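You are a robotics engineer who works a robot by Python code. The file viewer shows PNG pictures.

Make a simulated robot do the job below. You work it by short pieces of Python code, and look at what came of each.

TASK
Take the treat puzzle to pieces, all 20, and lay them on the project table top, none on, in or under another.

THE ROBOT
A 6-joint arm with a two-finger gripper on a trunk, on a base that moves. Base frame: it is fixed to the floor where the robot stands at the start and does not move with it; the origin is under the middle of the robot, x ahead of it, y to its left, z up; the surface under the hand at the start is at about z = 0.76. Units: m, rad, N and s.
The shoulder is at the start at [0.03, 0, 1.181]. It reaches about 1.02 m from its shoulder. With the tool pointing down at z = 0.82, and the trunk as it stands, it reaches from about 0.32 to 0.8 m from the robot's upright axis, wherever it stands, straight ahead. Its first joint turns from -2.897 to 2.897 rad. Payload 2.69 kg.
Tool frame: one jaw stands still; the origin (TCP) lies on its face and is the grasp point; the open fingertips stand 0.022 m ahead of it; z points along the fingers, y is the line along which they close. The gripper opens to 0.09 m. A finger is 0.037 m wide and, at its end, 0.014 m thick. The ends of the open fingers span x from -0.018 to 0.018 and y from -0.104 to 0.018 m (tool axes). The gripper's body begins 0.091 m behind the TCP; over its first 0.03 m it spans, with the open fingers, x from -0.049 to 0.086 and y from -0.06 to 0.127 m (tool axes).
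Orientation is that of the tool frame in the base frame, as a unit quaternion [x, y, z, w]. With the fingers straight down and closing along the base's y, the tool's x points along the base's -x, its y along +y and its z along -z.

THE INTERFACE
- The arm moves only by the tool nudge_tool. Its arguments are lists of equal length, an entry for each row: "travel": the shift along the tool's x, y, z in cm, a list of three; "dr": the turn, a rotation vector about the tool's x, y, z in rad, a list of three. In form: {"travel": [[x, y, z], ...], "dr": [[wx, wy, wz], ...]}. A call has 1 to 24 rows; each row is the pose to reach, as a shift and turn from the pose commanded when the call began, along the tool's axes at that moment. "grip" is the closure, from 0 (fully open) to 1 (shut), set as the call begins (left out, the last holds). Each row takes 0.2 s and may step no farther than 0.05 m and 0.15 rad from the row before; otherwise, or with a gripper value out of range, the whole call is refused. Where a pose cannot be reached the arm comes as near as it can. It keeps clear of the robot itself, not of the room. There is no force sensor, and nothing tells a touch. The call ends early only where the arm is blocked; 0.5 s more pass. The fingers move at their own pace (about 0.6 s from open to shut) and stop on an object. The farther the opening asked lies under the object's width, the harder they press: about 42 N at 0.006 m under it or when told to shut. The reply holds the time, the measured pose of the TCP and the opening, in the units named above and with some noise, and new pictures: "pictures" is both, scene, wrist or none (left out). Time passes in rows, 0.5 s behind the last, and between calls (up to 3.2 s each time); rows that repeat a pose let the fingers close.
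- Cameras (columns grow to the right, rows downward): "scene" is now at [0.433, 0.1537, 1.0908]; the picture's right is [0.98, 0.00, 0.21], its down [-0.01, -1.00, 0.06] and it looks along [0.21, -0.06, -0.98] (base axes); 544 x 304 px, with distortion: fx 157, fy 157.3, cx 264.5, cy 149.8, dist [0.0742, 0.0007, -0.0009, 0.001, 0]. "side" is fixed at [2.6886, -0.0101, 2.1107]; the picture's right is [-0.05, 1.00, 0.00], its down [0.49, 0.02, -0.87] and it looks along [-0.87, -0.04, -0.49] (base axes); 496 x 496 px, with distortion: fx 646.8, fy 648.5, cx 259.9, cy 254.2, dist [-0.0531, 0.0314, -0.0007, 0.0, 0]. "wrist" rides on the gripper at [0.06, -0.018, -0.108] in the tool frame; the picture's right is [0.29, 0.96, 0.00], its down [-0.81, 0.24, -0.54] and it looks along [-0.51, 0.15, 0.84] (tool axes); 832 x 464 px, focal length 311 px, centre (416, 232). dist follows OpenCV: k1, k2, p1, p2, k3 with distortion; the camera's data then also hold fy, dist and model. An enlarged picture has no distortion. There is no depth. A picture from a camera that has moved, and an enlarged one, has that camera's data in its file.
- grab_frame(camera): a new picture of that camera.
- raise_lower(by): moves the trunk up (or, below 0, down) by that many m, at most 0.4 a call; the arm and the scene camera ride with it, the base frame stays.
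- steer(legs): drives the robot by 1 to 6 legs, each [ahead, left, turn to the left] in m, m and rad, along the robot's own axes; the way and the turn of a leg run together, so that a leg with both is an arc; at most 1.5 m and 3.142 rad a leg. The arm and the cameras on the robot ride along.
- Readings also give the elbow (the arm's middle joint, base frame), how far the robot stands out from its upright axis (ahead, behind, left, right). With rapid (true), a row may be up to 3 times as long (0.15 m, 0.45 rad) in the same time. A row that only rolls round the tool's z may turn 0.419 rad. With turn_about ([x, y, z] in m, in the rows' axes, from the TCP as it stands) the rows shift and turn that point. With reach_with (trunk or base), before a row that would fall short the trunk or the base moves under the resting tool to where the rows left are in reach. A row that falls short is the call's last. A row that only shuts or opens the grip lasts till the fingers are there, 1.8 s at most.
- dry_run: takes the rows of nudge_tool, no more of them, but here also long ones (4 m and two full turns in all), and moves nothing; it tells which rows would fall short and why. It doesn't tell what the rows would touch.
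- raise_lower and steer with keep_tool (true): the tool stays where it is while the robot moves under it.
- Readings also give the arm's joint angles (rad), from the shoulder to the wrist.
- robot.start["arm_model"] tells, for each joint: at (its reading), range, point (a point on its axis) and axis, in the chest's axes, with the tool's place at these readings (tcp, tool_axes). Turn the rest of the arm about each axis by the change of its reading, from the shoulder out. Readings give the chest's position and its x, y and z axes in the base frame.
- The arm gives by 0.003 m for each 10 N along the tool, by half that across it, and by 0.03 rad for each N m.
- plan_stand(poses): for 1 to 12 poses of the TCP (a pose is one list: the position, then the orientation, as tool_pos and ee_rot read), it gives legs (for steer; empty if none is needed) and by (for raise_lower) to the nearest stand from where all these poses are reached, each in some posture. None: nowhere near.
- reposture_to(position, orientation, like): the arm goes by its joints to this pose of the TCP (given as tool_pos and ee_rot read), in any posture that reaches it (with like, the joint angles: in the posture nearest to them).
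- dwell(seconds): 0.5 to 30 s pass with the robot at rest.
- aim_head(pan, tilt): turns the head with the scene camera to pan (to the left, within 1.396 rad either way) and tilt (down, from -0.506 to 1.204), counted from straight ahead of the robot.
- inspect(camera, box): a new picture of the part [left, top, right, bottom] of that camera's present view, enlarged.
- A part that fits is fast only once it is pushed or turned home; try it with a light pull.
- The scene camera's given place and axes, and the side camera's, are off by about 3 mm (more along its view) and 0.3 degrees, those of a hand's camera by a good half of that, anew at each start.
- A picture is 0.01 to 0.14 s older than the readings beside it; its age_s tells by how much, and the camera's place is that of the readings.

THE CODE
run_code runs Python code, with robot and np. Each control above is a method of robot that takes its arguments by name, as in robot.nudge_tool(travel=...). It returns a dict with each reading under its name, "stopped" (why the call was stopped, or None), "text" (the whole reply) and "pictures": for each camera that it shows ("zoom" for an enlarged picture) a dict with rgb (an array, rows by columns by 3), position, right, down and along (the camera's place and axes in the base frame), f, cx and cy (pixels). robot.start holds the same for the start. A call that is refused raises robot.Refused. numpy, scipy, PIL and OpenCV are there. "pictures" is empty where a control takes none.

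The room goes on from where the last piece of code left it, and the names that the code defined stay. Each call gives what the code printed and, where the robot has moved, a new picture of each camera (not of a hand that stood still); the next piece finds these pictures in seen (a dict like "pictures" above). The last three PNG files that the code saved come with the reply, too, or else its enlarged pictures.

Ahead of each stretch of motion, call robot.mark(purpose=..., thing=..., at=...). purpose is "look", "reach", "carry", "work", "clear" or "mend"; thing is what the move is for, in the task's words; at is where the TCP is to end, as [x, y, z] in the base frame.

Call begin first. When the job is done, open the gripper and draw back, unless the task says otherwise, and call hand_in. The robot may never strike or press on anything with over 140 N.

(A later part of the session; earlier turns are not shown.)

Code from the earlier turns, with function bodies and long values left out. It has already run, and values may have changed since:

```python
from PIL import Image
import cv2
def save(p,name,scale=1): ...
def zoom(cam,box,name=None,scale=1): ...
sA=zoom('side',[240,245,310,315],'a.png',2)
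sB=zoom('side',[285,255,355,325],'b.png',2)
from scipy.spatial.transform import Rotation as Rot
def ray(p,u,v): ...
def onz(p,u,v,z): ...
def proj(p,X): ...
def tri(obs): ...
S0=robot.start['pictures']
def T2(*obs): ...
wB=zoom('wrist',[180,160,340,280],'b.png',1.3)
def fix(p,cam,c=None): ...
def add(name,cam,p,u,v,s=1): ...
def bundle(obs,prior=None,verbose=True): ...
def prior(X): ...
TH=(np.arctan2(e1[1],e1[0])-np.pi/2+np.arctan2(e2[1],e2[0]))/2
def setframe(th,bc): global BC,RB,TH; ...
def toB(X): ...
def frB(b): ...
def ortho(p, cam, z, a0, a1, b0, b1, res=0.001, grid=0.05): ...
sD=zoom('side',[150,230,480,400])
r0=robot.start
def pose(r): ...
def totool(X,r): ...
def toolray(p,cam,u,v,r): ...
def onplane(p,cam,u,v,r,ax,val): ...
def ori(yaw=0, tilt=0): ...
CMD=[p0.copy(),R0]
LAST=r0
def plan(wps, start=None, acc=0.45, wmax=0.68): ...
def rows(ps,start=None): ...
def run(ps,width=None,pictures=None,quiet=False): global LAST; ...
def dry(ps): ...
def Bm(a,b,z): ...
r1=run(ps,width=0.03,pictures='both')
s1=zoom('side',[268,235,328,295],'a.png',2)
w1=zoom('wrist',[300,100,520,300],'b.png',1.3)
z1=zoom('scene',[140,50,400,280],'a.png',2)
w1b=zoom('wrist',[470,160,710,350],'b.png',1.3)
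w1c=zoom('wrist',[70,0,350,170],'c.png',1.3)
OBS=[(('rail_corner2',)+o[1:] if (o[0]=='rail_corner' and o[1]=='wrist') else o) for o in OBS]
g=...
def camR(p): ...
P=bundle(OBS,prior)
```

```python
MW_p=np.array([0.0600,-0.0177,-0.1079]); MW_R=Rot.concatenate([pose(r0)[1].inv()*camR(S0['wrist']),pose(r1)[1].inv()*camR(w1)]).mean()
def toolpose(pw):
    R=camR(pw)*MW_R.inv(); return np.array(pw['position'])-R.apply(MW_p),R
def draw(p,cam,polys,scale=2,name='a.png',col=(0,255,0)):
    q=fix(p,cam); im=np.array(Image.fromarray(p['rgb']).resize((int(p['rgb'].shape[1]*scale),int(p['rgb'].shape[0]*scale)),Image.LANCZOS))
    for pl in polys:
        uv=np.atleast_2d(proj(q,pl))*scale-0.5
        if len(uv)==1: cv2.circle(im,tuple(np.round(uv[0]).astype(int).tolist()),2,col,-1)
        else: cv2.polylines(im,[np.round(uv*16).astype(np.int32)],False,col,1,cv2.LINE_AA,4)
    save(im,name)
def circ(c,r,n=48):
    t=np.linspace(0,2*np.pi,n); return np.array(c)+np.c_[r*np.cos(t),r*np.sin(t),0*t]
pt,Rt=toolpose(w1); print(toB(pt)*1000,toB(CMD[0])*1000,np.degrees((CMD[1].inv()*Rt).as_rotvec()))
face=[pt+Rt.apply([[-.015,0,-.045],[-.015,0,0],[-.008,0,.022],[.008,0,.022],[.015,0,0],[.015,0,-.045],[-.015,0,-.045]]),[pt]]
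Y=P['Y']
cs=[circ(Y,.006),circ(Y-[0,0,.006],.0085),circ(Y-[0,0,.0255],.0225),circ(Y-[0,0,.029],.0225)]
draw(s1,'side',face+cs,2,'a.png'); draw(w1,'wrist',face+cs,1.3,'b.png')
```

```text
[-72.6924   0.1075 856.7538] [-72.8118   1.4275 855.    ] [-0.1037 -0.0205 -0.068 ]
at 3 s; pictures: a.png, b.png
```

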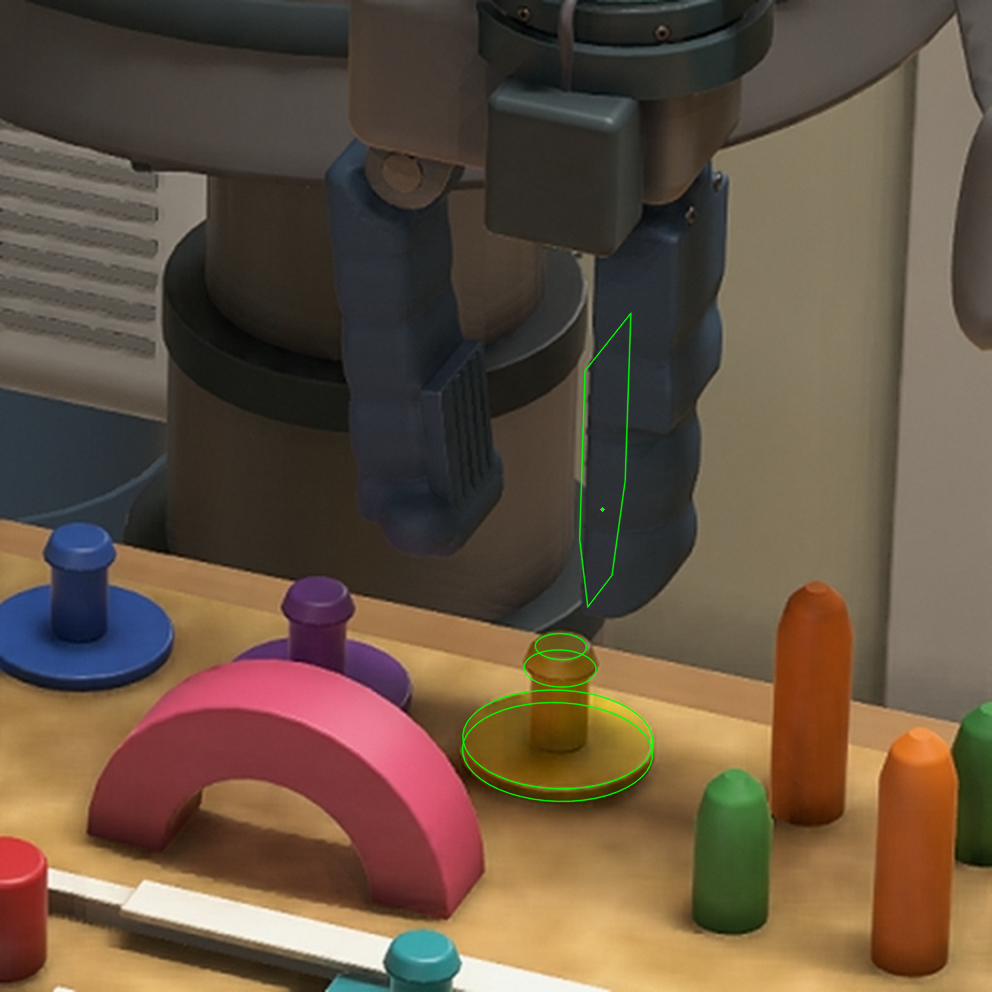

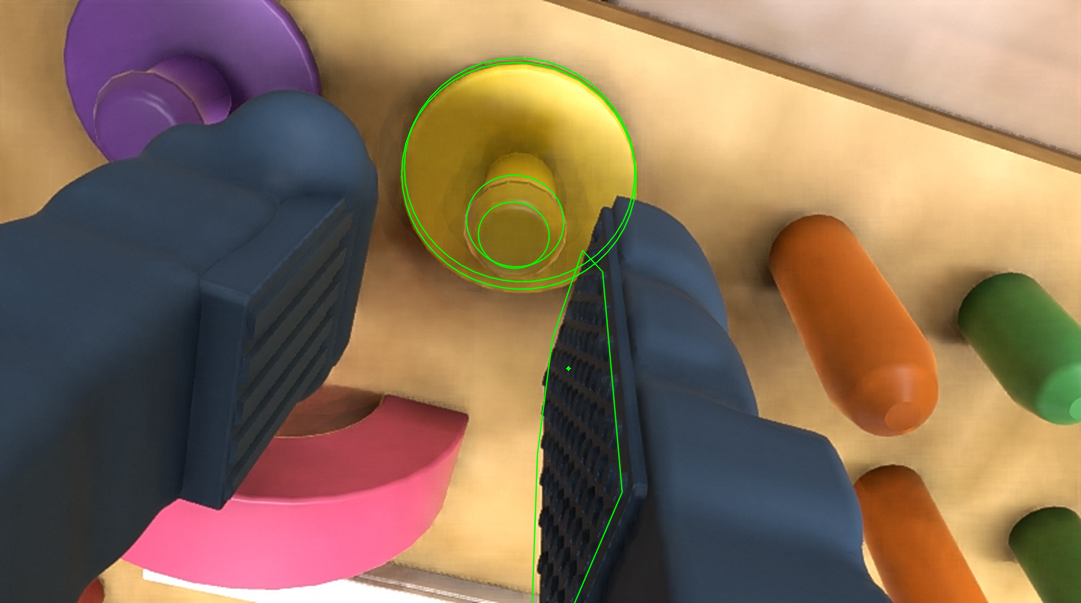

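```python
HIST=[]
def log():
    pw=LAST['pictures'].get('wrist') or robot.grab_frame(camera='wrist')['pictures']['wrist']
    pt,Rt=toolpose(pw); HIST.append((CMD[0].copy(),CMD[1],pose(LAST),pw['position'],camR(pw),LAST['chest position']))
    print('   from cam: B',np.round(toB(pt)*1000,1),'off',np.round((toB(pt)-toB(CMD[0]))*1000,1),np.round(np.degrees((CMD[1].inv()*Rt).as_rotvec()),2))
    return pt,Rt
def hold(n=1): return [(CMD[0].copy(),CMD[1])]*n
tg=Bm(-72.6,1.8,813.8)
run(plan([(tg,ori(0),0.08)])); log()
run(hold(1),width=0.008); log()
s2=zoom('side',[278,250,323,295],'a.png',2)
w2=zoom('wrist',[330,110,500,270],'b.png',1.3)
```

```text
t 3.9 rows 4 B [-73.8   0.6 814. ] err(tool) mm [ 1.2 -1.2 -0.2] deg [-0.11  0.02 -0.07] w 0.0298 
   from cam: B [-73.7   2.  816.5] off [-1.1  0.2  2.7] [-0.17 -0.07  0.09]
t 4.8 rows 1 B [-73.9   0.  814.1] err(tool) mm [ 1.3 -1.8 -0.3] deg [-0.11  0.02 -0.07] w 0.0143 
   from cam: B [-73.8   1.4 816.7] off [-1.2 -0.4  2.9] [-0.13 -0.02  0.1 ]
at 5 s; pictures: scene, wrist, side, a.png, b.png
```

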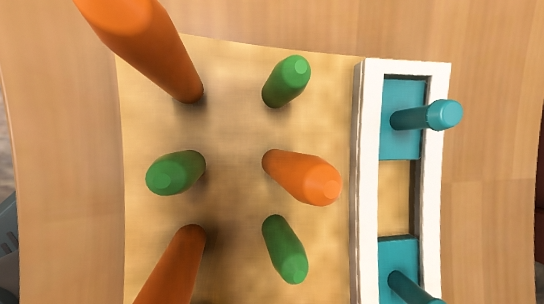

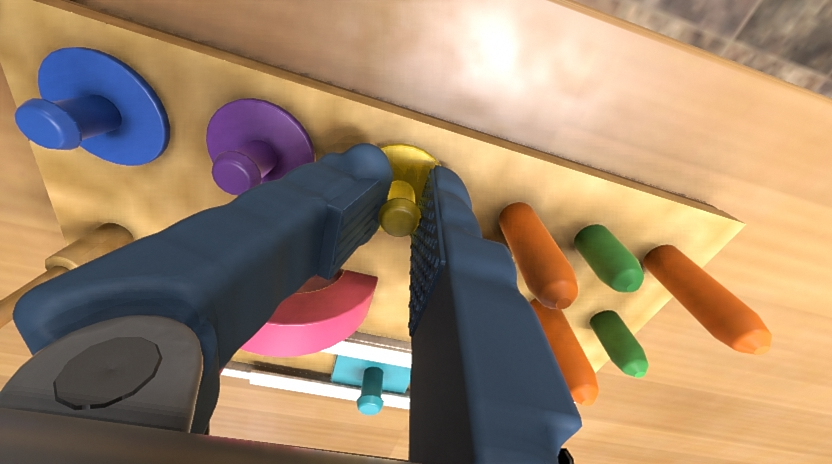

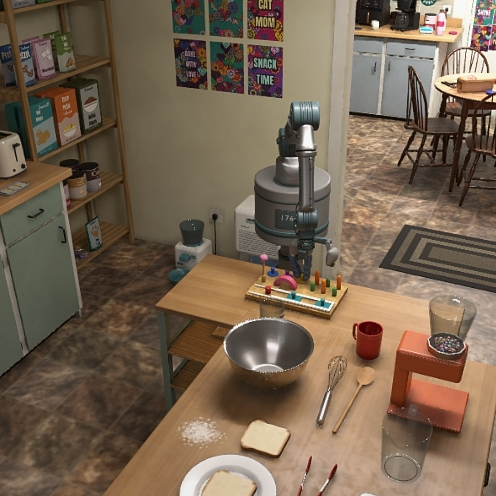

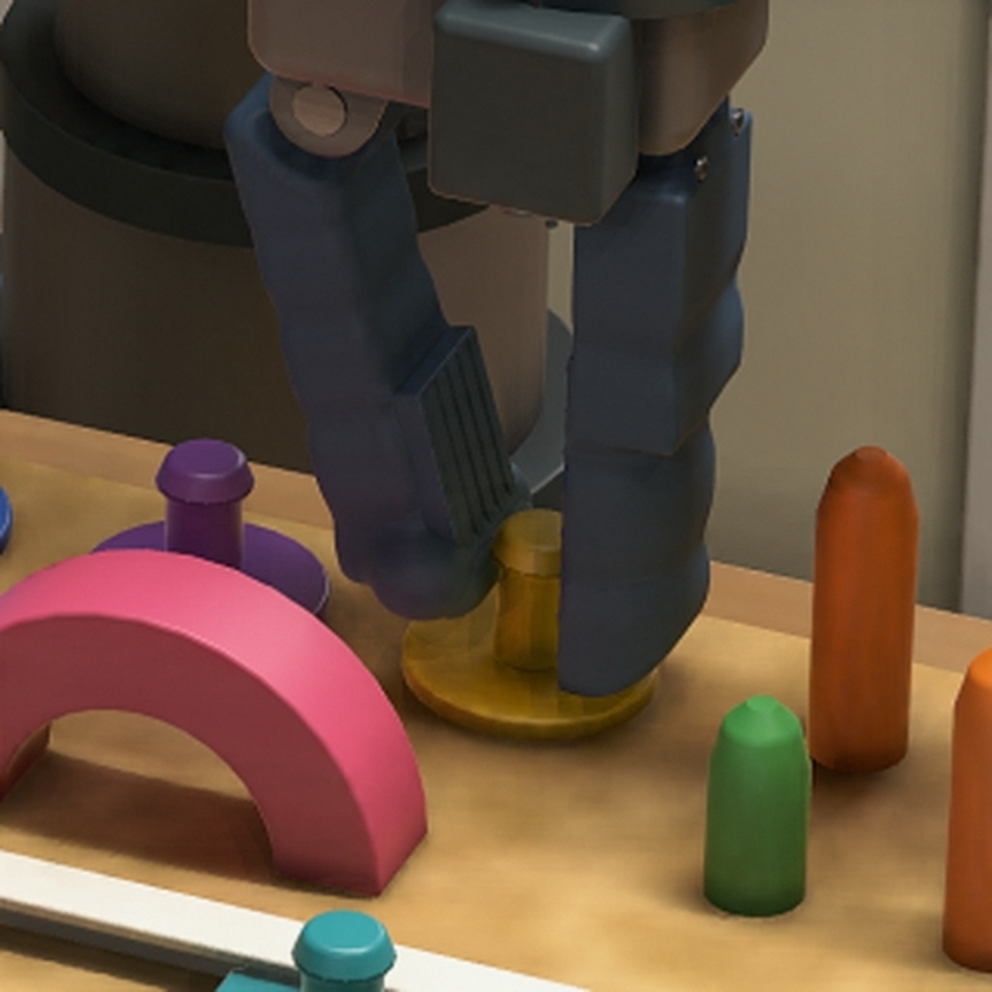

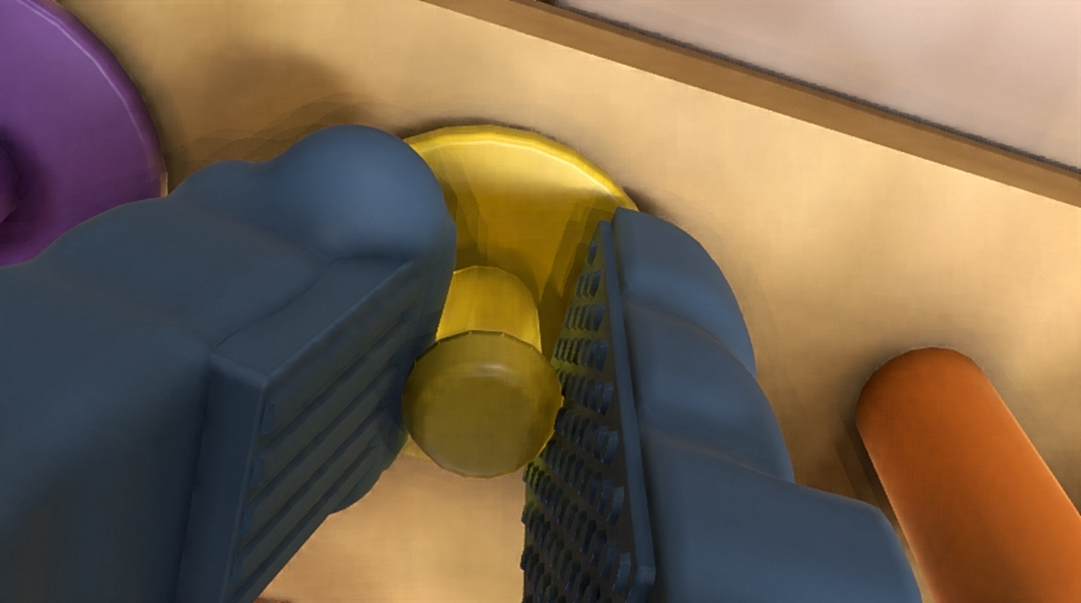

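```python
w2f=seen['wrist']; 
for k in ['O1','O3','G1','G2','B','P']: print(k,proj(fix(w2f,'wrist'),P[k]))
robot.mark(purpose='work',thing='treat puzzle: yellow lid',at=Bm(-72.6,1.8,832).tolist())
run(plan([(Bm(-72.6,1.8,832),None,0.04)])); log()
s3=zoom('side',[278,250,323,295],'a.png',2)
w3=zoom('wrist',[330,110,500,270],'b.png',1.3)
```

```text
O1 [757.343  348.6779]
O3 [561.1744 302.2043]
G1 [637.6704 373.0851]
G2 [630.5277 286.7683]
B [ 43.0729 128.4923]
P [232.6374 177.2325]
t 5.8 rows 3 B [-72.3   2.5 832.9] err(tool) mm [-0.3  0.7 -0.9] deg [-0.11  0.02 -0.07] w 0.0143 
   from cam: B [-73.8   1.7 834. ] off [-1.2 -0.1  2. ] [ 0.03 -0.05  0.02]
at 6 s; pictures: scene, wrist, side, a.png, b.png
```

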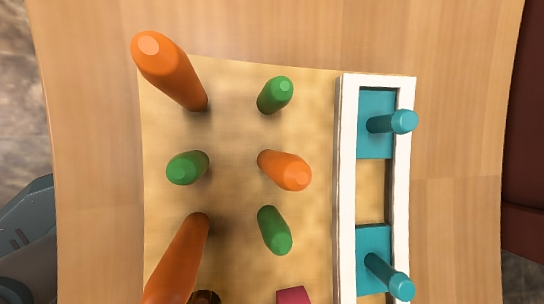

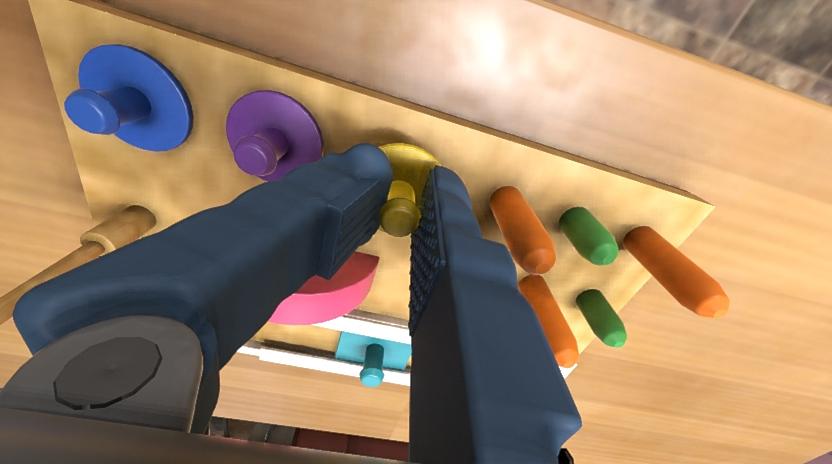

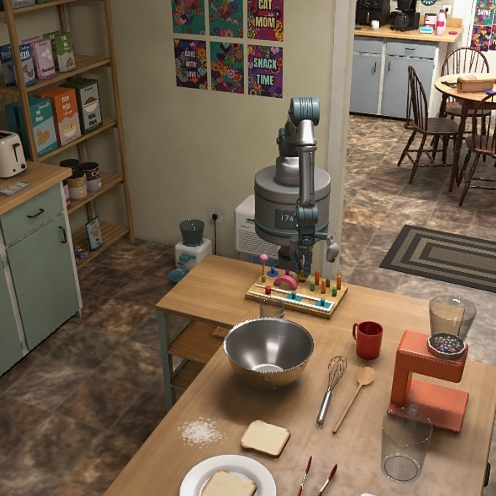

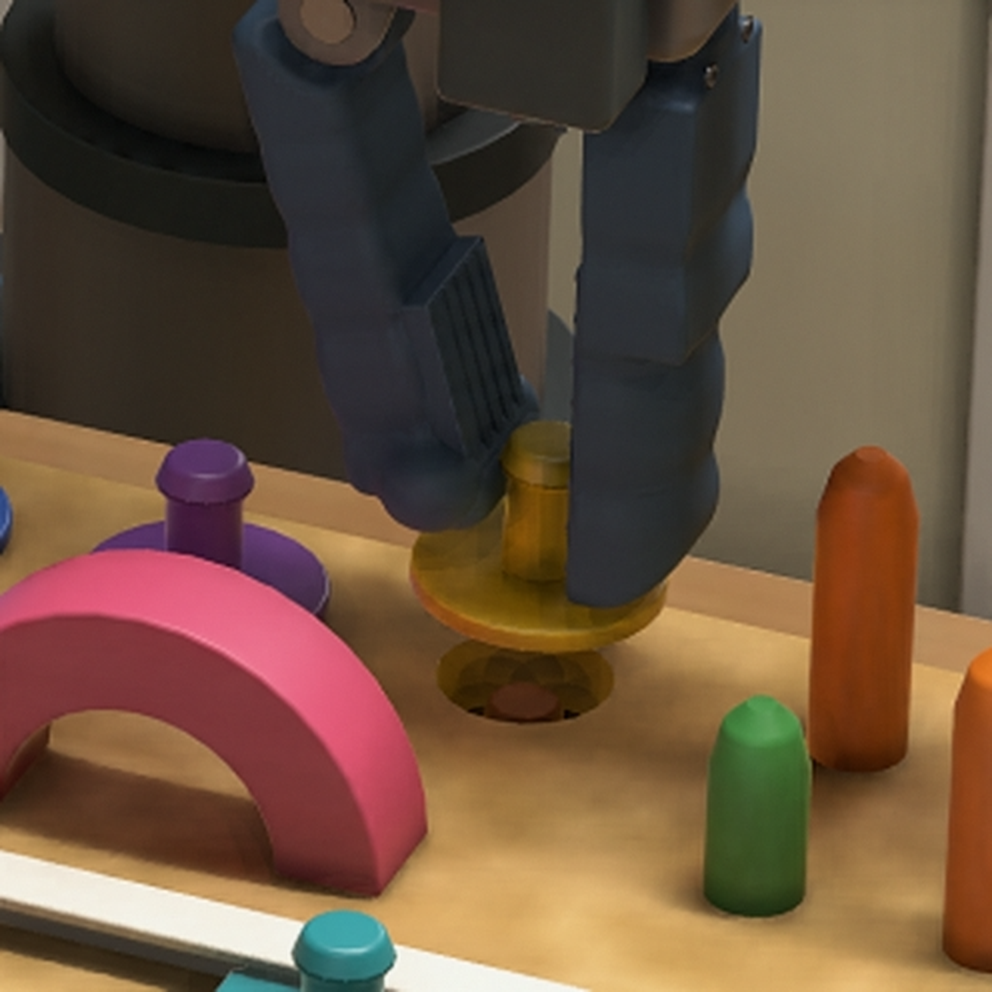

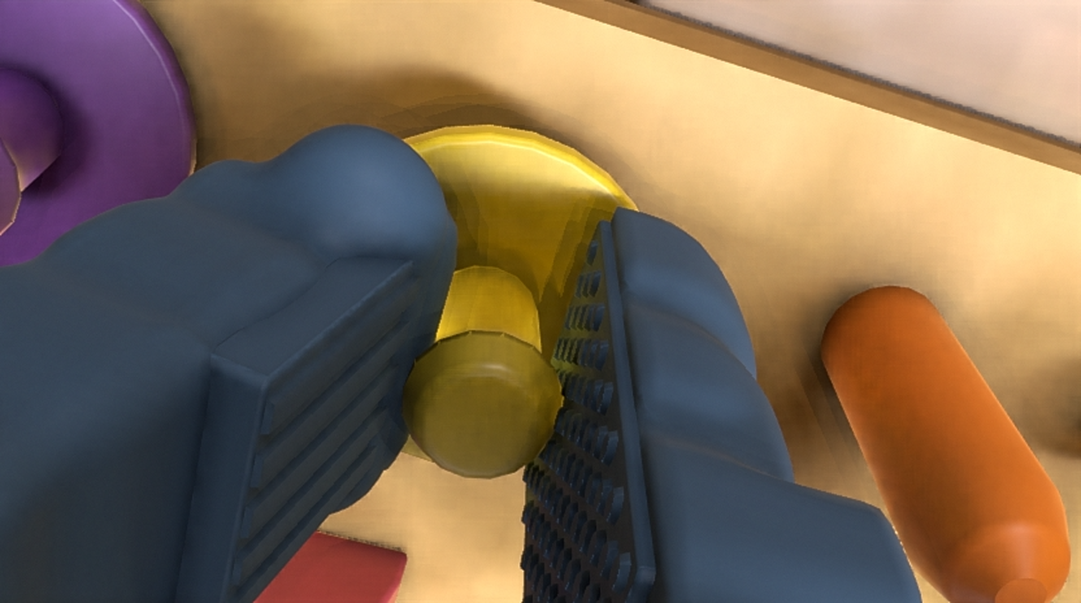

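```python
def zat(p,cam,u,v,xy):
    o,d=ray(fix(p,cam),u,v); t=(np.array(xy[:2])-o[:2])@d[:2]/(d[:2]@d[:2]); return (o+t*d)[2]
print('far-left corner: top',zat(sB,'side',638/2,846/2,P['c_far_left']),'seam',zat(sB,'side',636/2,892/2,P['c_far_left']),'bottom',zat(sB,'side',632/2,909/2,P['c_far_left']))
a=zoom('side',[318,300,342,324],'a.png',2)
b=zoom('side',[292,268,312,288],'b.png',2)
c=zoom('side',[240,284,264,308],'c.png',2)
# table edges: seen by the wrist camera at the start and by the side camera
def line_z(pw,camw,uvw,ps,cams,uv1,uv2):
    o1,d1=ray(fix(ps,cams),*uv1);_,d2=ray(fix(ps,cams),*uv2);n=np.cross(d1,d2)
    o,d=ray(fix(pw,camw),*uvw); return o+d*((o1-o)@n)/(d@n)
print(a['f'],a['cx'],a['cy'])
```

```text
far-left corner: top 0.7871271238029633 seam 0.7729482726991757 bottom 0.7676169343161028
9733.9 -808.3 -620.7
at 6 s; pictures: a.png, b.png, c.png
```

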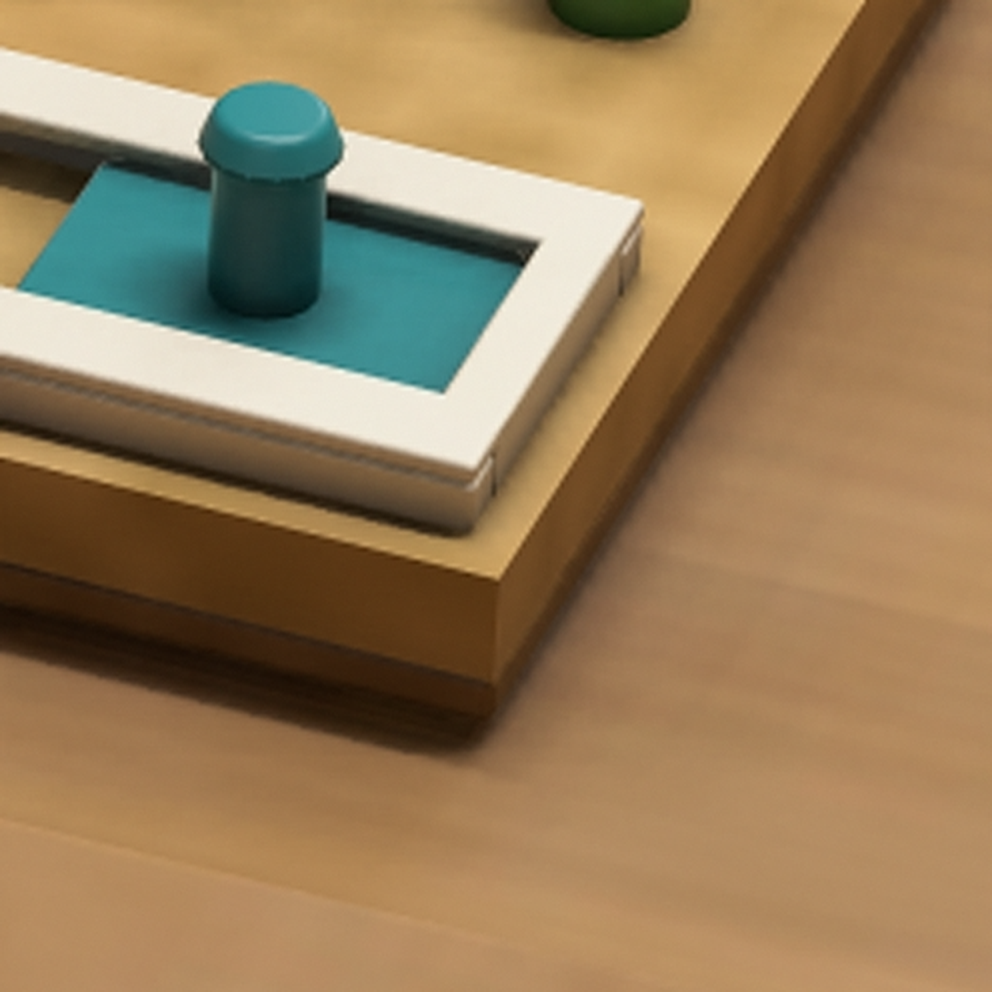

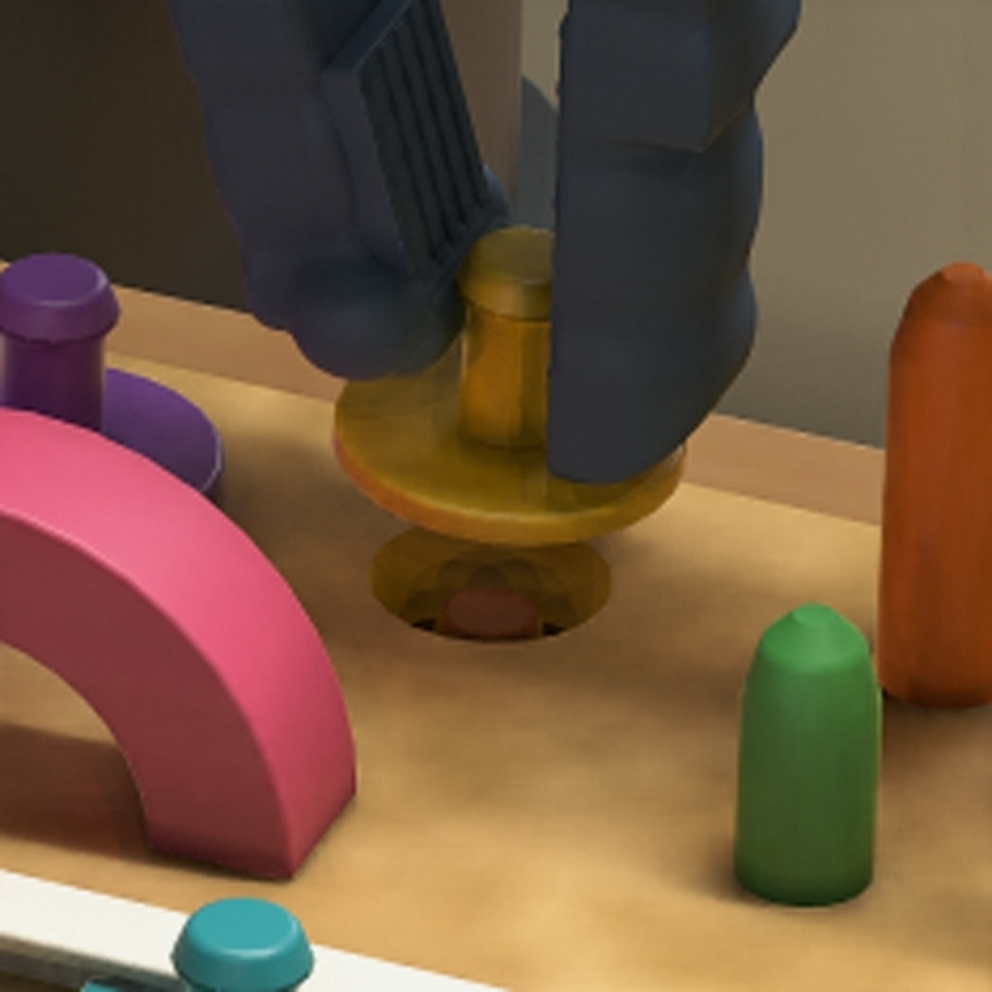

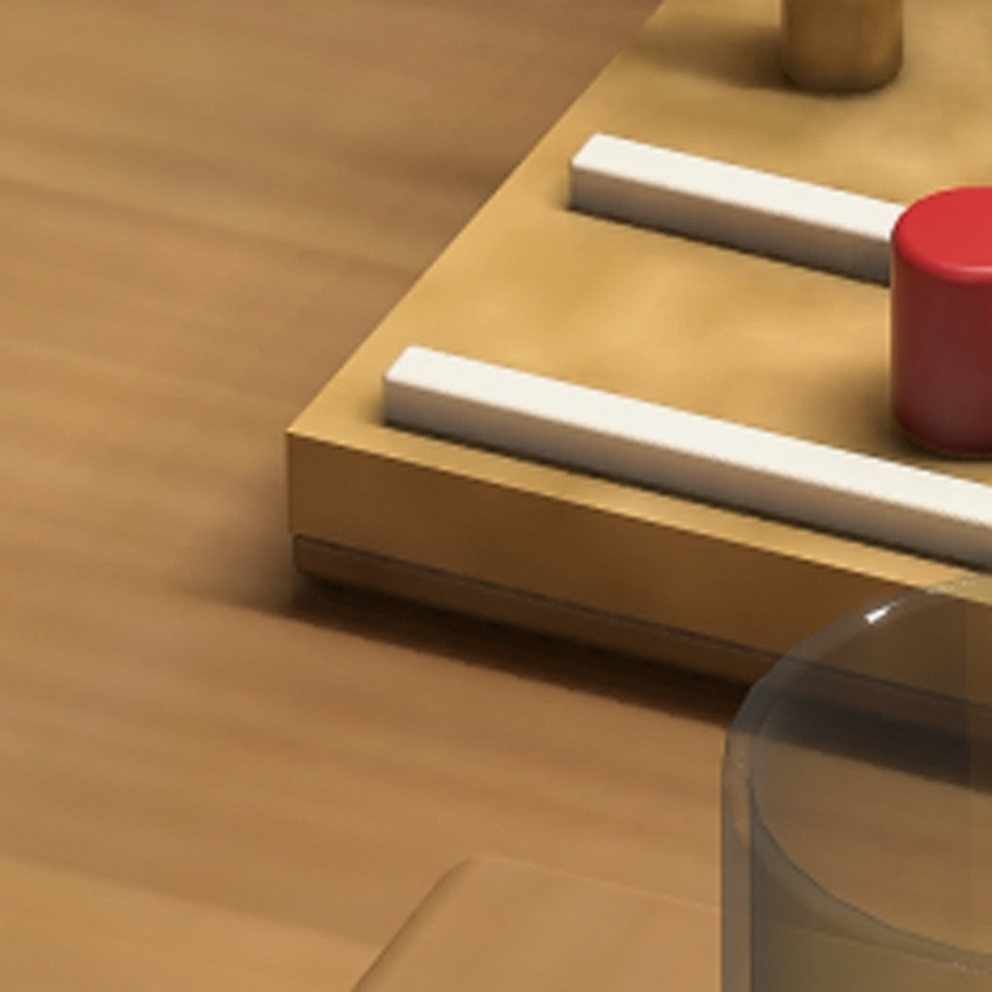

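```python
from scipy.ndimage import map_coordinates, gaussian_filter1d
def edge_a(p,cam,z,bs,a0,a1):
    q=fix(p,cam); g=p['rgb'].astype(float)[...,1]; out=[]
    for b in bs:
        aa=np.arange(a0,a1,0.25); X=np.array([Bm(a,b,z) for a in aa]); uv=proj(q,X)-.5
        v=gaussian_filter1d(map_coordinates(g,[uv[:,1],uv[:,0]],order=3),6,order=1); out.append(aa[np.argmax(np.abs(v))])
    return np.array(out)
sc3=seen['scene']
for z in (755,758,761,764,767):
    print(z,[round(edge_a(p,'scene',z,range(90,220,10),245,300).mean(),1) for p in (S0['scene'],r1['pictures']['scene'],sc3)], round(edge_a(S0['wrist'],'wrist',z,range(90,220,10),245,300).mean(),1),
      'side',round(np.median(edge_a(sD,'side',z,range(-420,-280,10),-190,-130)),1))
print(edge_a(S0['scene'],'scene',761,range(-150,400,50),245,300),edge_a(S0['wrist'],'wrist',761,range(-150,600,50),-200,-140))
```

```text
755 [np.float64(278.8), np.float64(282.7), np.float64(284.6)] 279.7 side -170.4
758 [np.float64(274.6), np.float64(276.9), np.float64(278.0)] 275.6 side -165.8
761 [np.float64(270.4), np.float64(271.2), np.float64(271.3)] 271.5 side -160.6
764 [np.float64(266.2), np.float64(265.4), np.float64(264.7)] 267.5 side -156.0
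767 [np.float64(262.1), np.float64(259.7), np.float64(258.1)] 263.4 side -151.5
[275.75 274.25 273.75 272.75 272.25 270.75 270.5  269.75 268.75 267.75 267.5 ] [-161.25 -161.75 -162.   -162.25 -163.5  -169.   -166.   -171.   -192.5  -172.5  -173.25 -172.   -173.5  -174.   -175.  ]
at 6 s; pictures: none, as the robot has not moved
```

```python
ZT=762.3
dst=Bm(-110,-290,790)
robot.mark(purpose='carry',thing='treat puzzle: yellow lid',at=dst.tolist())
ps=plan([(Bm(-75,0,872),None,0.2,0.03),(Bm(-110,-290,872),None,0.22,0.05),(Bm(-110,-290,805),None,0.2,0),(dst,None,0.04)])
run(ps); log()
def sidezoom(X,half=22,name='a.png'):
    u,v=proj(fix(S0['side'],'side'),X); return zoom('side',[u-half,v-half,u+half,v+half],name,2)
s4=sidezoom(dst-[0,0,0.005])
```

```text
t 8.9 rows 13 B [-110.8 -292.4  792.3] err(tool) mm [ 0.8 -2.4 -2.3] deg [-0.11  0.02  0.07] w 0.0143 
   from cam: B [-111.4 -293.1  793. ] off [-1.4 -3.1  3. ] [-0.14 -0.09  0.12]
at 9 s; pictures: scene, wrist, side, a.png
```

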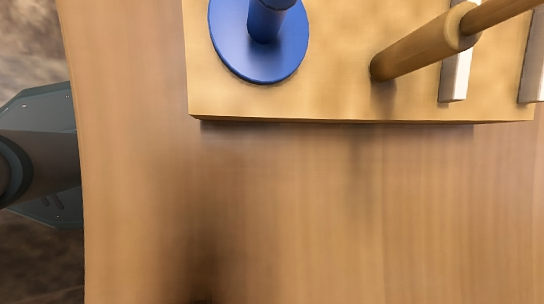

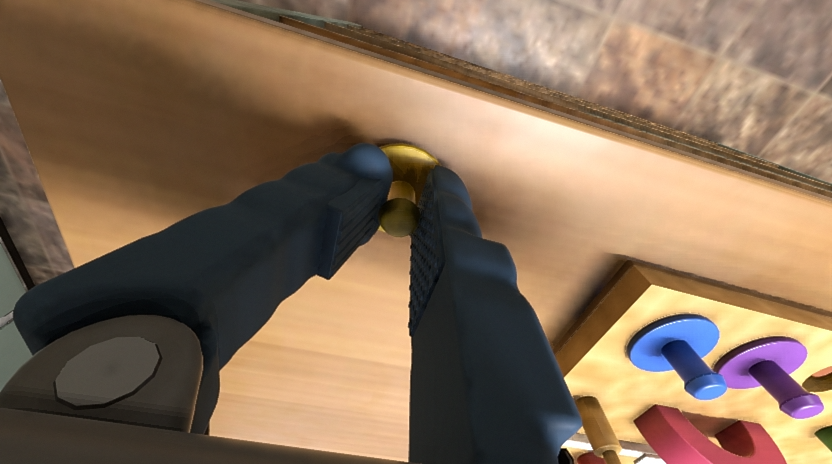

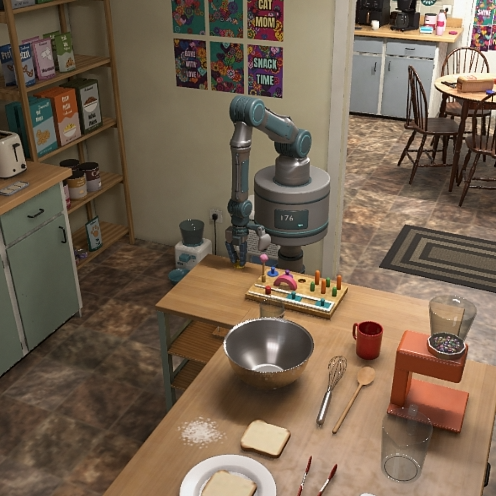

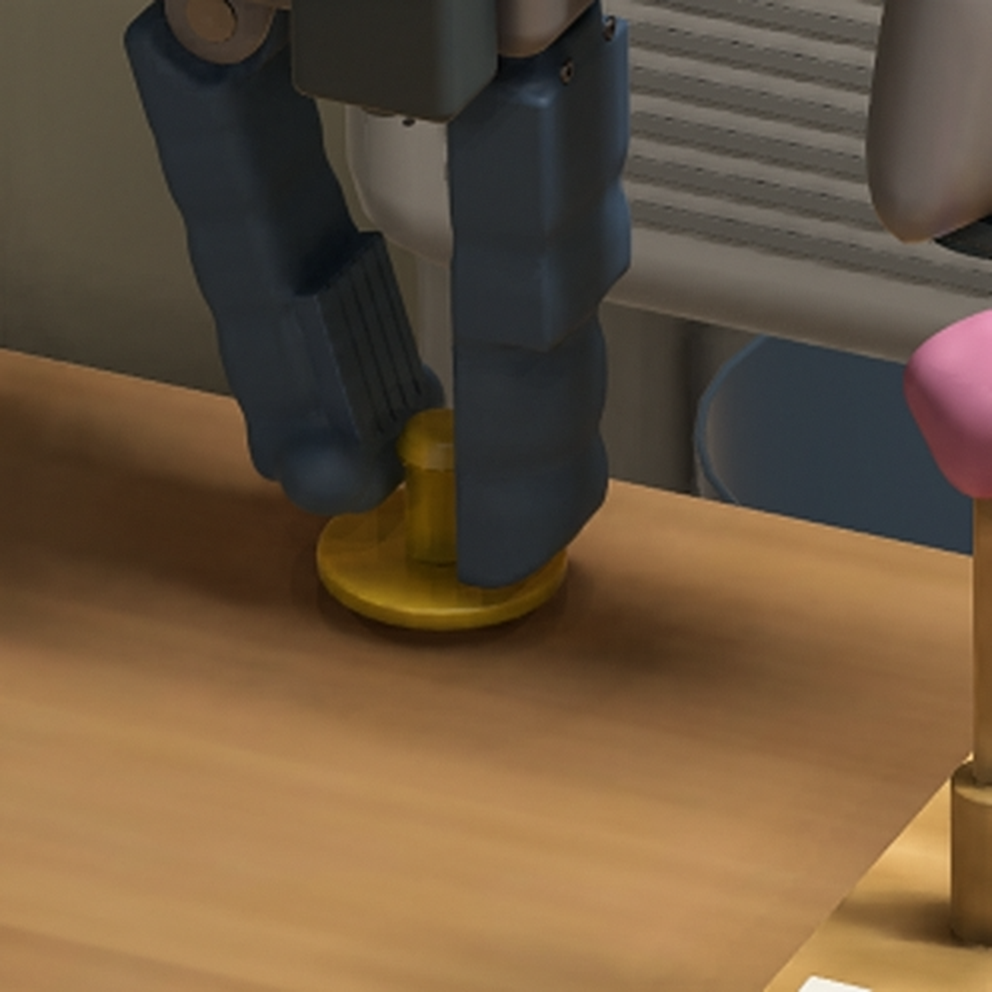

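```python
def here(): return toB(CMD[0])*1000
def release(thing,width=0.03,up=0.04,side=0.0015):
    c=CMD[0].copy(); yv=CMD[1].apply([0,1,0]); end=c+yv*side+[0,0,up]
    robot.mark(purpose='clear',thing=thing,at=end.tolist())
    run(hold(1)+plan([(c+yv*side+[0,0,0.002],None,0.05,0.001),(end,None,0.15)]),width=width)
release('treat puzzle: yellow lid')
K=toB(P['P'])*1000
tg=Bm(K[0]+0.5,K[1]+10.5,813.8)
robot.mark(purpose='reach',thing='treat puzzle: purple lid',at=tg.tolist())
h=here()
run(plan([(Bm(h[0],h[1]+10,868),None,0.2,0.03),(Bm(K[0],K[1]+10.5,872),None,0.22,0.025),(tg+[0,0,0.033],None,0.1)])); log()
def camzoom(cam,X,half,name,scale=None):
    p=robot.grab_frame(camera=cam)['pictures'][cam]; u,v=proj(fix(p,cam),X); H,W=p['rgb'].shape[:2]
    hh=half*H/W
    return zoom(cam,[max(0,u-half),max(0,v-hh),min(W,u+half),min(H,v+hh)],name,scale or {'scene':2,'wrist':1.3,'side':2}[cam])
za=camzoom('scene',Bm(-73,-9,780),50,'a.png')
zb=camzoom('wrist',Bm(-73,-40,790),140,'b.png')
```

```text
t 11.0 rows 4 B [-111.4 -290.1  830.8] err(tool) mm [ 1.4 -1.6 -0.8] deg [-0.11  0.02  0.07] w 0.0306 
t 13.9 rows 9 B [-72.8 -62.2 847.8] err(tool) mm [ 0.3 -1.6 -1. ] deg [-0.11  0.02  0.07] w 0.0306 
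   from cam: B [-73.8 -63.3 848.5] off [-1.3 -2.8  1.7] [-0.1  -0.   -0.04]
at 14 s; pictures: scene, wrist, side, a.png, b.png
```

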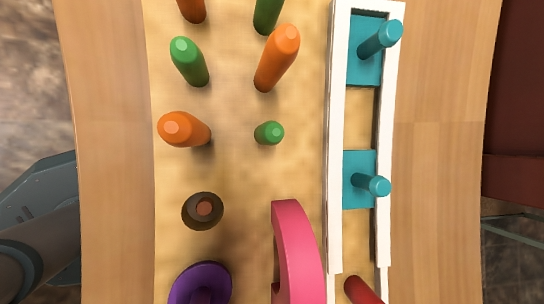

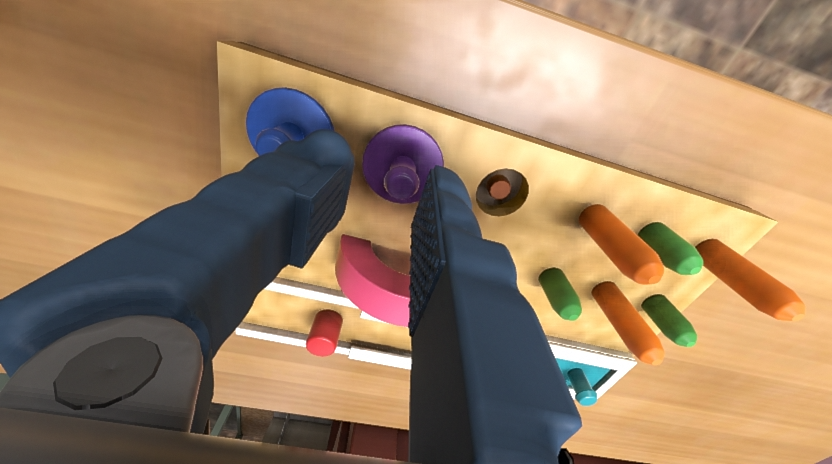

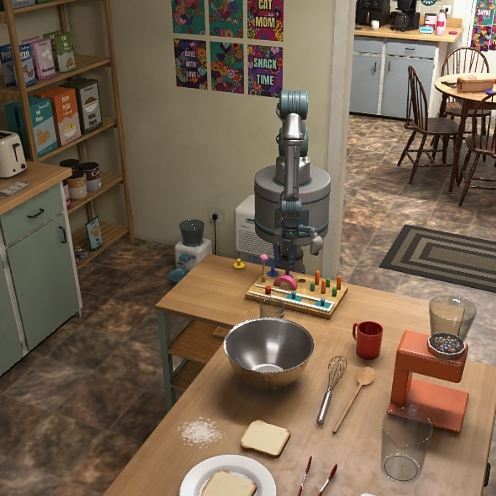

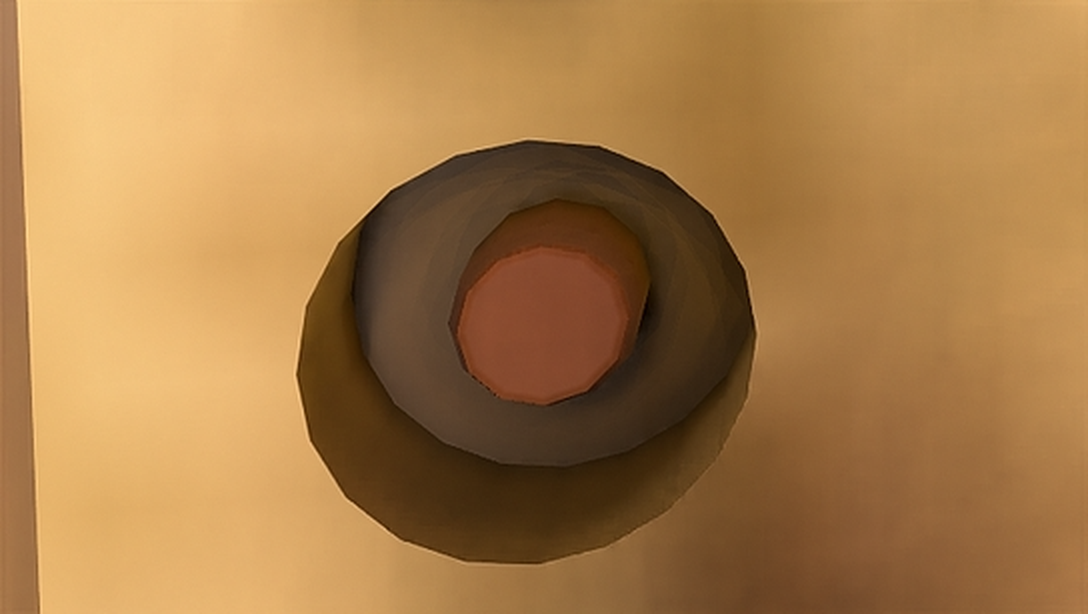

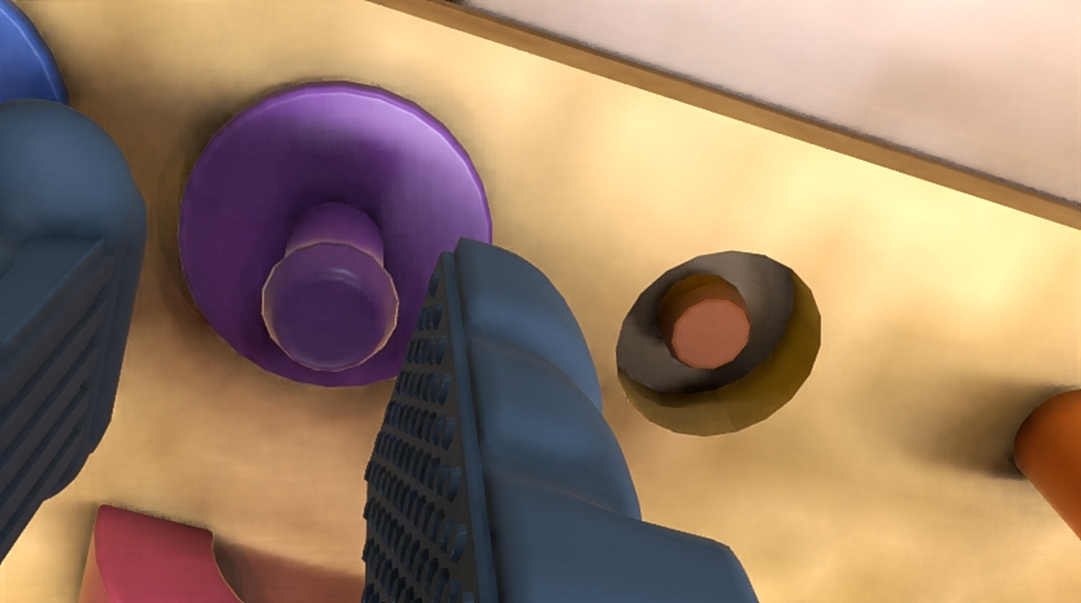

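```python
def intool(pw,X):
    pt,Rt=toolpose(pw); return Rt.inv().apply(X-pt)*1000
def wpt(p,u,v,z,s=1.3,cam='wrist'): return onz(fix(p,cam),u/s,v/s,z/1000)
X=wpt(zb,330,316,817.4); print('purple',toB(X)*1000,intool(zb,X))
X=wpt(w1,515,236,817.4); print('yellow hover',toB(X)*1000,intool(w1,X))
X=wpt(w2,484,420,817.4); print('yellow held',toB(X)*1000,intool(w2,X))
X,e=tri([(fix(za,'scene'),543/2,325/2),(fix(zb,'wrist'),710/1.3,333/1.3)]); print('treat top',toB(X)*1000,e*1000)
def fitc(p,cam,uvs,z,s):
    Q=np.array([toB(onz(fix(p,cam),u/s,v/s,z/1000))[:2]*1000 for u,v in uvs]); A=np.c_[2*Q,np.ones(len(Q))]; c=np.linalg.lstsq(A,(Q**2).sum(1),rcond=None)[0]; return c[:2],np.sqrt(c[2]+c[:2]@c[:2])
rim=[(297,374),(305,307),(337,243),(386,191),(455,155),(529,139),(600,147),(665,175),(714,217),(745,271),(757,333),(747,396),(717,455),(670,509),(608,546),(541,564),(470,561),(402,539),(346,497),(311,441)]
print('rim',fitc(za,'scene',rim,788,2))
fl=[(352,298),(366,360),(398,409),(444,445),(500,464),(561,466),(624,449),(680,416),(726,374)]
for z in (776,774,772): print('floor',z,fitc(za,'scene',fl,z,2))
tp=[(457,337),(465,292),(493,261),(540,246),(585,252),(618,278),(630,317),(621,359),(591,391),(549,405),(503,399),(469,373)]
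print('treat',fitc(za,'scene',tp,X[2]*1000,2))
```

```text
purple [-73.7129 -71.9333 817.4   ] [-0.0442 -8.6664 31.117 ]
yellow hover [-72.7021  -8.954  817.4   ] [ 0.0346 -9.1326 39.3373]
yellow held [-72.4039  -6.3257 817.4   ] [-1.4418 -7.6746 -0.7602]
treat top [-72.3193  -9.7485 781.089 ] [0.1334 0.1334]
rim (array([-71.9539,  -9.0582]), np.float64(15.92644036755398))
floor 776 (array([-71.6516,  -8.1595]), np.float64(15.453896900100569))
floor 774 (array([-71.9371,  -8.9174]), np.float64(15.66644730424283))
floor 772 (array([-72.2225,  -9.6753]), np.float64(15.878997708385526))
treat (array([-72.1235,  -9.8665]), np.float64(6.379353997797394))
at 14 s; pictures: none, as the robot has not moved
```

```python
h=here()
run(plan([(Bm(h[0]+0.5,h[1]+0.5,813.8),None,0.08)])); log()
r=run(hold(1),width=0.008)
assert 0.012<r['grip_width']<0.018
def carry(thing,a,b,z,zc,rot=None,lift_v=0.06,lift=0.015,slow=0.015,via=None,**kw):
    h=here(); dst=Bm(a,b,z)
    robot.mark(purpose='carry',thing=thing,at=dst.tolist())
    R1=rot if rot is not None else CMD[1]
    w=[(Bm(h[0],h[1],h[2]+lift*1000),CMD[1],lift_v,0),(Bm(h[0],h[1],zc),None,0.2,0.03)]+(via or [])+[(Bm(a,b,zc),None,0.22,0.05),(Bm(a,b,z+slow*1000),R1,0.2,0),(dst,R1,0.04)]
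    r=run(plan(w),**kw); log(); return r
carry('treat puzzle: purple lid',-110,-215,788.5,865)
s4=sidezoom(CMD[0]-[0,0,0.005],30)
```

```text
t 14.9 rows 3 B [-73.  -60.5 812.8] err(tool) mm [ 1.1 -0.4  1. ] deg [-0.09  0.13  0.07] w 0.0306 
   from cam: B [-73.9 -60.9 813.3] off [-1.9 -0.8 -0.5] [-0.12  0.08  0.01]
t 16.1 rows 1 B [-73.2 -60.4 813.3] err(tool) mm [ 1.2 -0.3  0.5] deg [-0.09  0.13  0.07] w 0.0141 
t 18.6 rows 11 B [-111.1 -216.6  790.8] err(tool) mm [ 1.1 -1.6 -2.3] deg [-0.04 -0.23  0.07] w 0.0141 
   from cam: B [-112.4 -217.   792.1] off [-2.4 -2.   3.6] [ 0.1  -0.02  0.04]
at 19 s; pictures: scene, wrist, side, a.png
```

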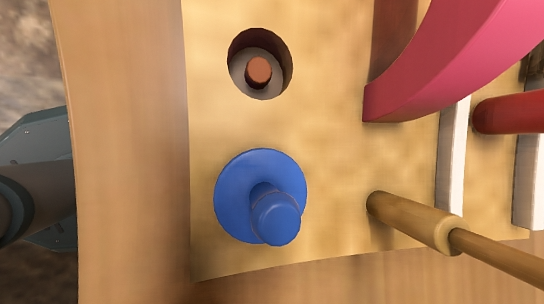

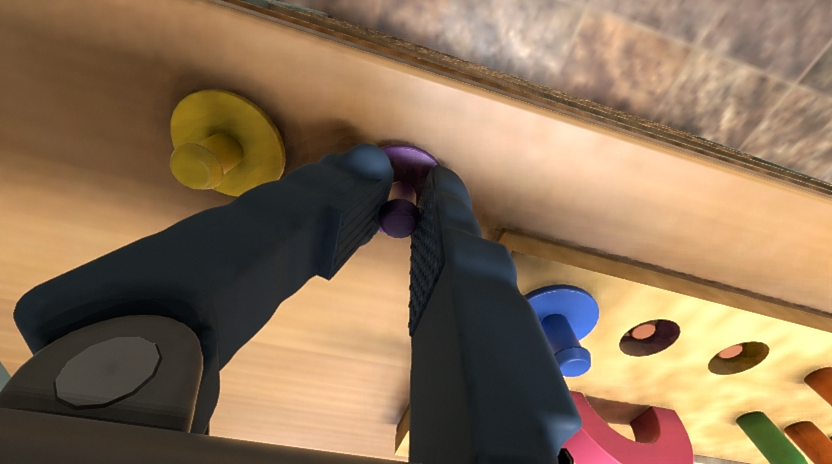

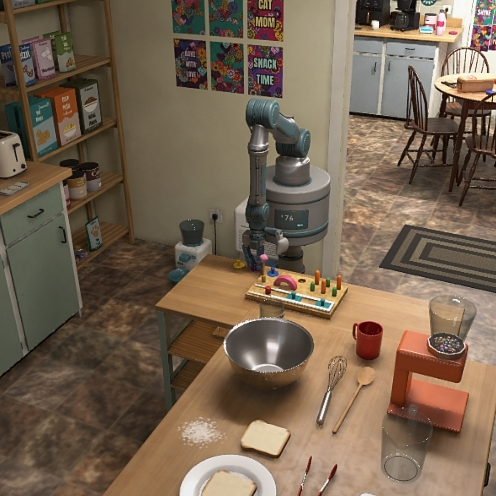

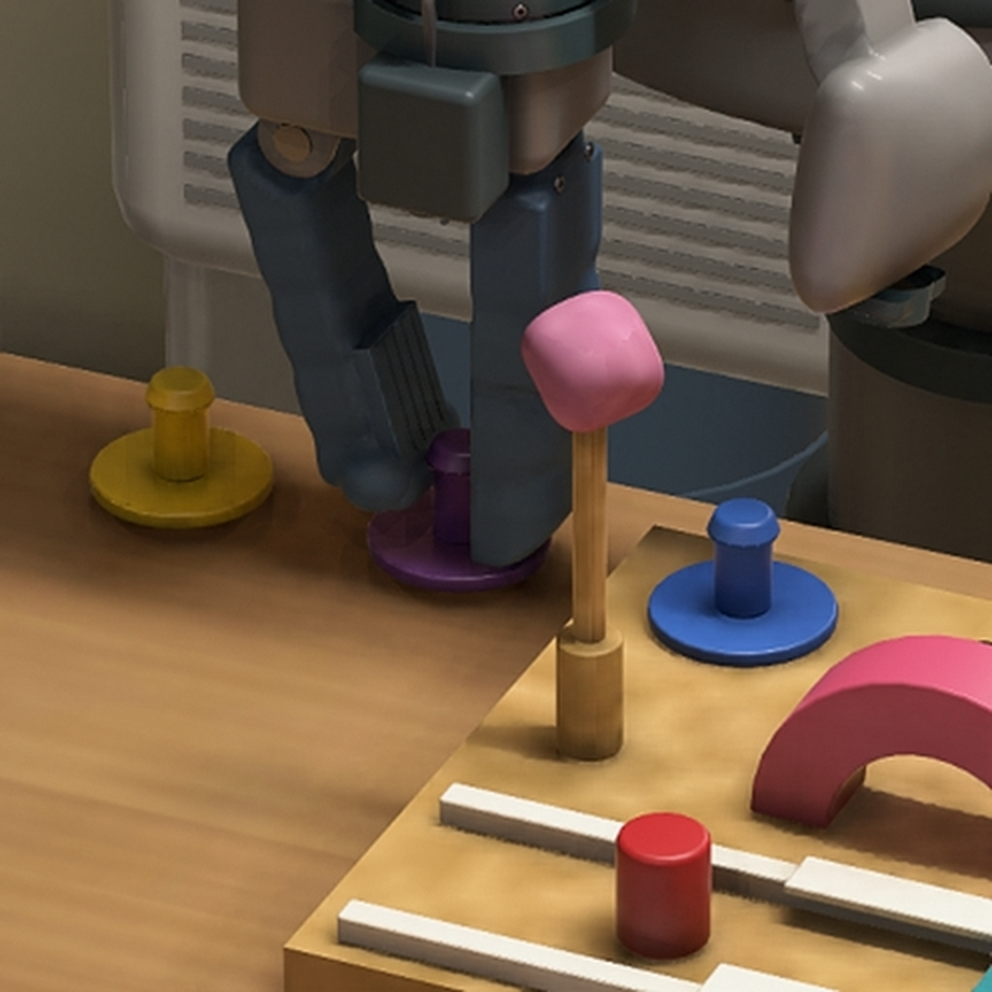

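```python
J1=np.array([0.0305,0.0005])
def az(X): return np.degrees(np.arctan2(X[1]-J1[1],X[0]-J1[0])-TH)
def oriR(X,tilt): return ori(az(X),tilt)
def inplane(ps):
    out=[]
    for X,R in ps:
        d=np.r_[X[:2]-J1,0]; d/=np.linalg.norm(d); n=np.array([-d[1],d[0],0]); z=R.apply([0,0,1]); z2=z-n*(z@n); z2/=np.linalg.norm(z2)
        out.append((X,Rot.from_rotvec(np.cross(z,z2))*R))
    return out
POM,e=tri([(fix(wB,'wrist'),313/1.3,288/1.3),(fix(sA,'side'),337/2,190/2)]); print(toB(POM)*1000,e)
Rg=oriR(POM,52)
G=POM-Rg.apply([-0.006,-0.0175,0.002]); Rg=oriR(G,52)
pre=G-Rg.apply([0,0,0.045])+Rg.apply([0,0.002,0])
h=here(); st=[Bm(h[0],h[1]+1.5,h[2]+40),CMD[1]]
ps_w=inplane(plan([(Bm(-92,-185,905),None,0.2,0.04),(pre,Rg,0.15)],start=st))
print(len(ps_w),dry([tuple(st)]+ps_w+[(G,Rg),(G+[0,0,0.05],Rg)]))
D=Bm(90,-325,782); 
print(dry([(G+[0,0,0.05],Rg),(D+[0,0,0.1],oriR(D,-33)),(D,oriR(D,-33))]))
for X,R in ps_w: print(np.round(toB(X)*1000),np.round(R.inv().apply(POM-X)*1000))
```

```text
[  -5.7984 -142.6539  892.0261] [0.0003 0.0003]
9 would fall short: row 8 (row 8: joint 3 at its end (1 is at the shoulder); short by 0.008 m and 0.052 rad; another posture of the arm reaches the last pose; with reach_with the robot looks for a place from which the rows are in reach)
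would fall short: row 2, 3 (row 2: the arm can't take that pose from this posture; short by 0.154 m and 0.995 rad; another posture of the arm reaches the last pose; with reach_with the robot looks for a place from which the rows are in reach)
[-108. -210.  837.] [-105.   67.  -51.]
[-103. -203.  857.] [-103.   57.  -20.]
[ -99. -196.  874.] [-97.  48.   9.]
[ -94. -189.  888.] [-86.  39.  31.]
[ -87. -180.  898.] [-71.  28.  47.]
[ -79. -169.  906.] [-53.  16.  57.]
[ -68. -155.  911.] [-33.   2.  58.]
[ -55. -139.  915.] [-13. -13.  51.]
[ -49. -132.  916.] [ -6. -20.  46.]
at 19 s; pictures: scene, wrist, side
```

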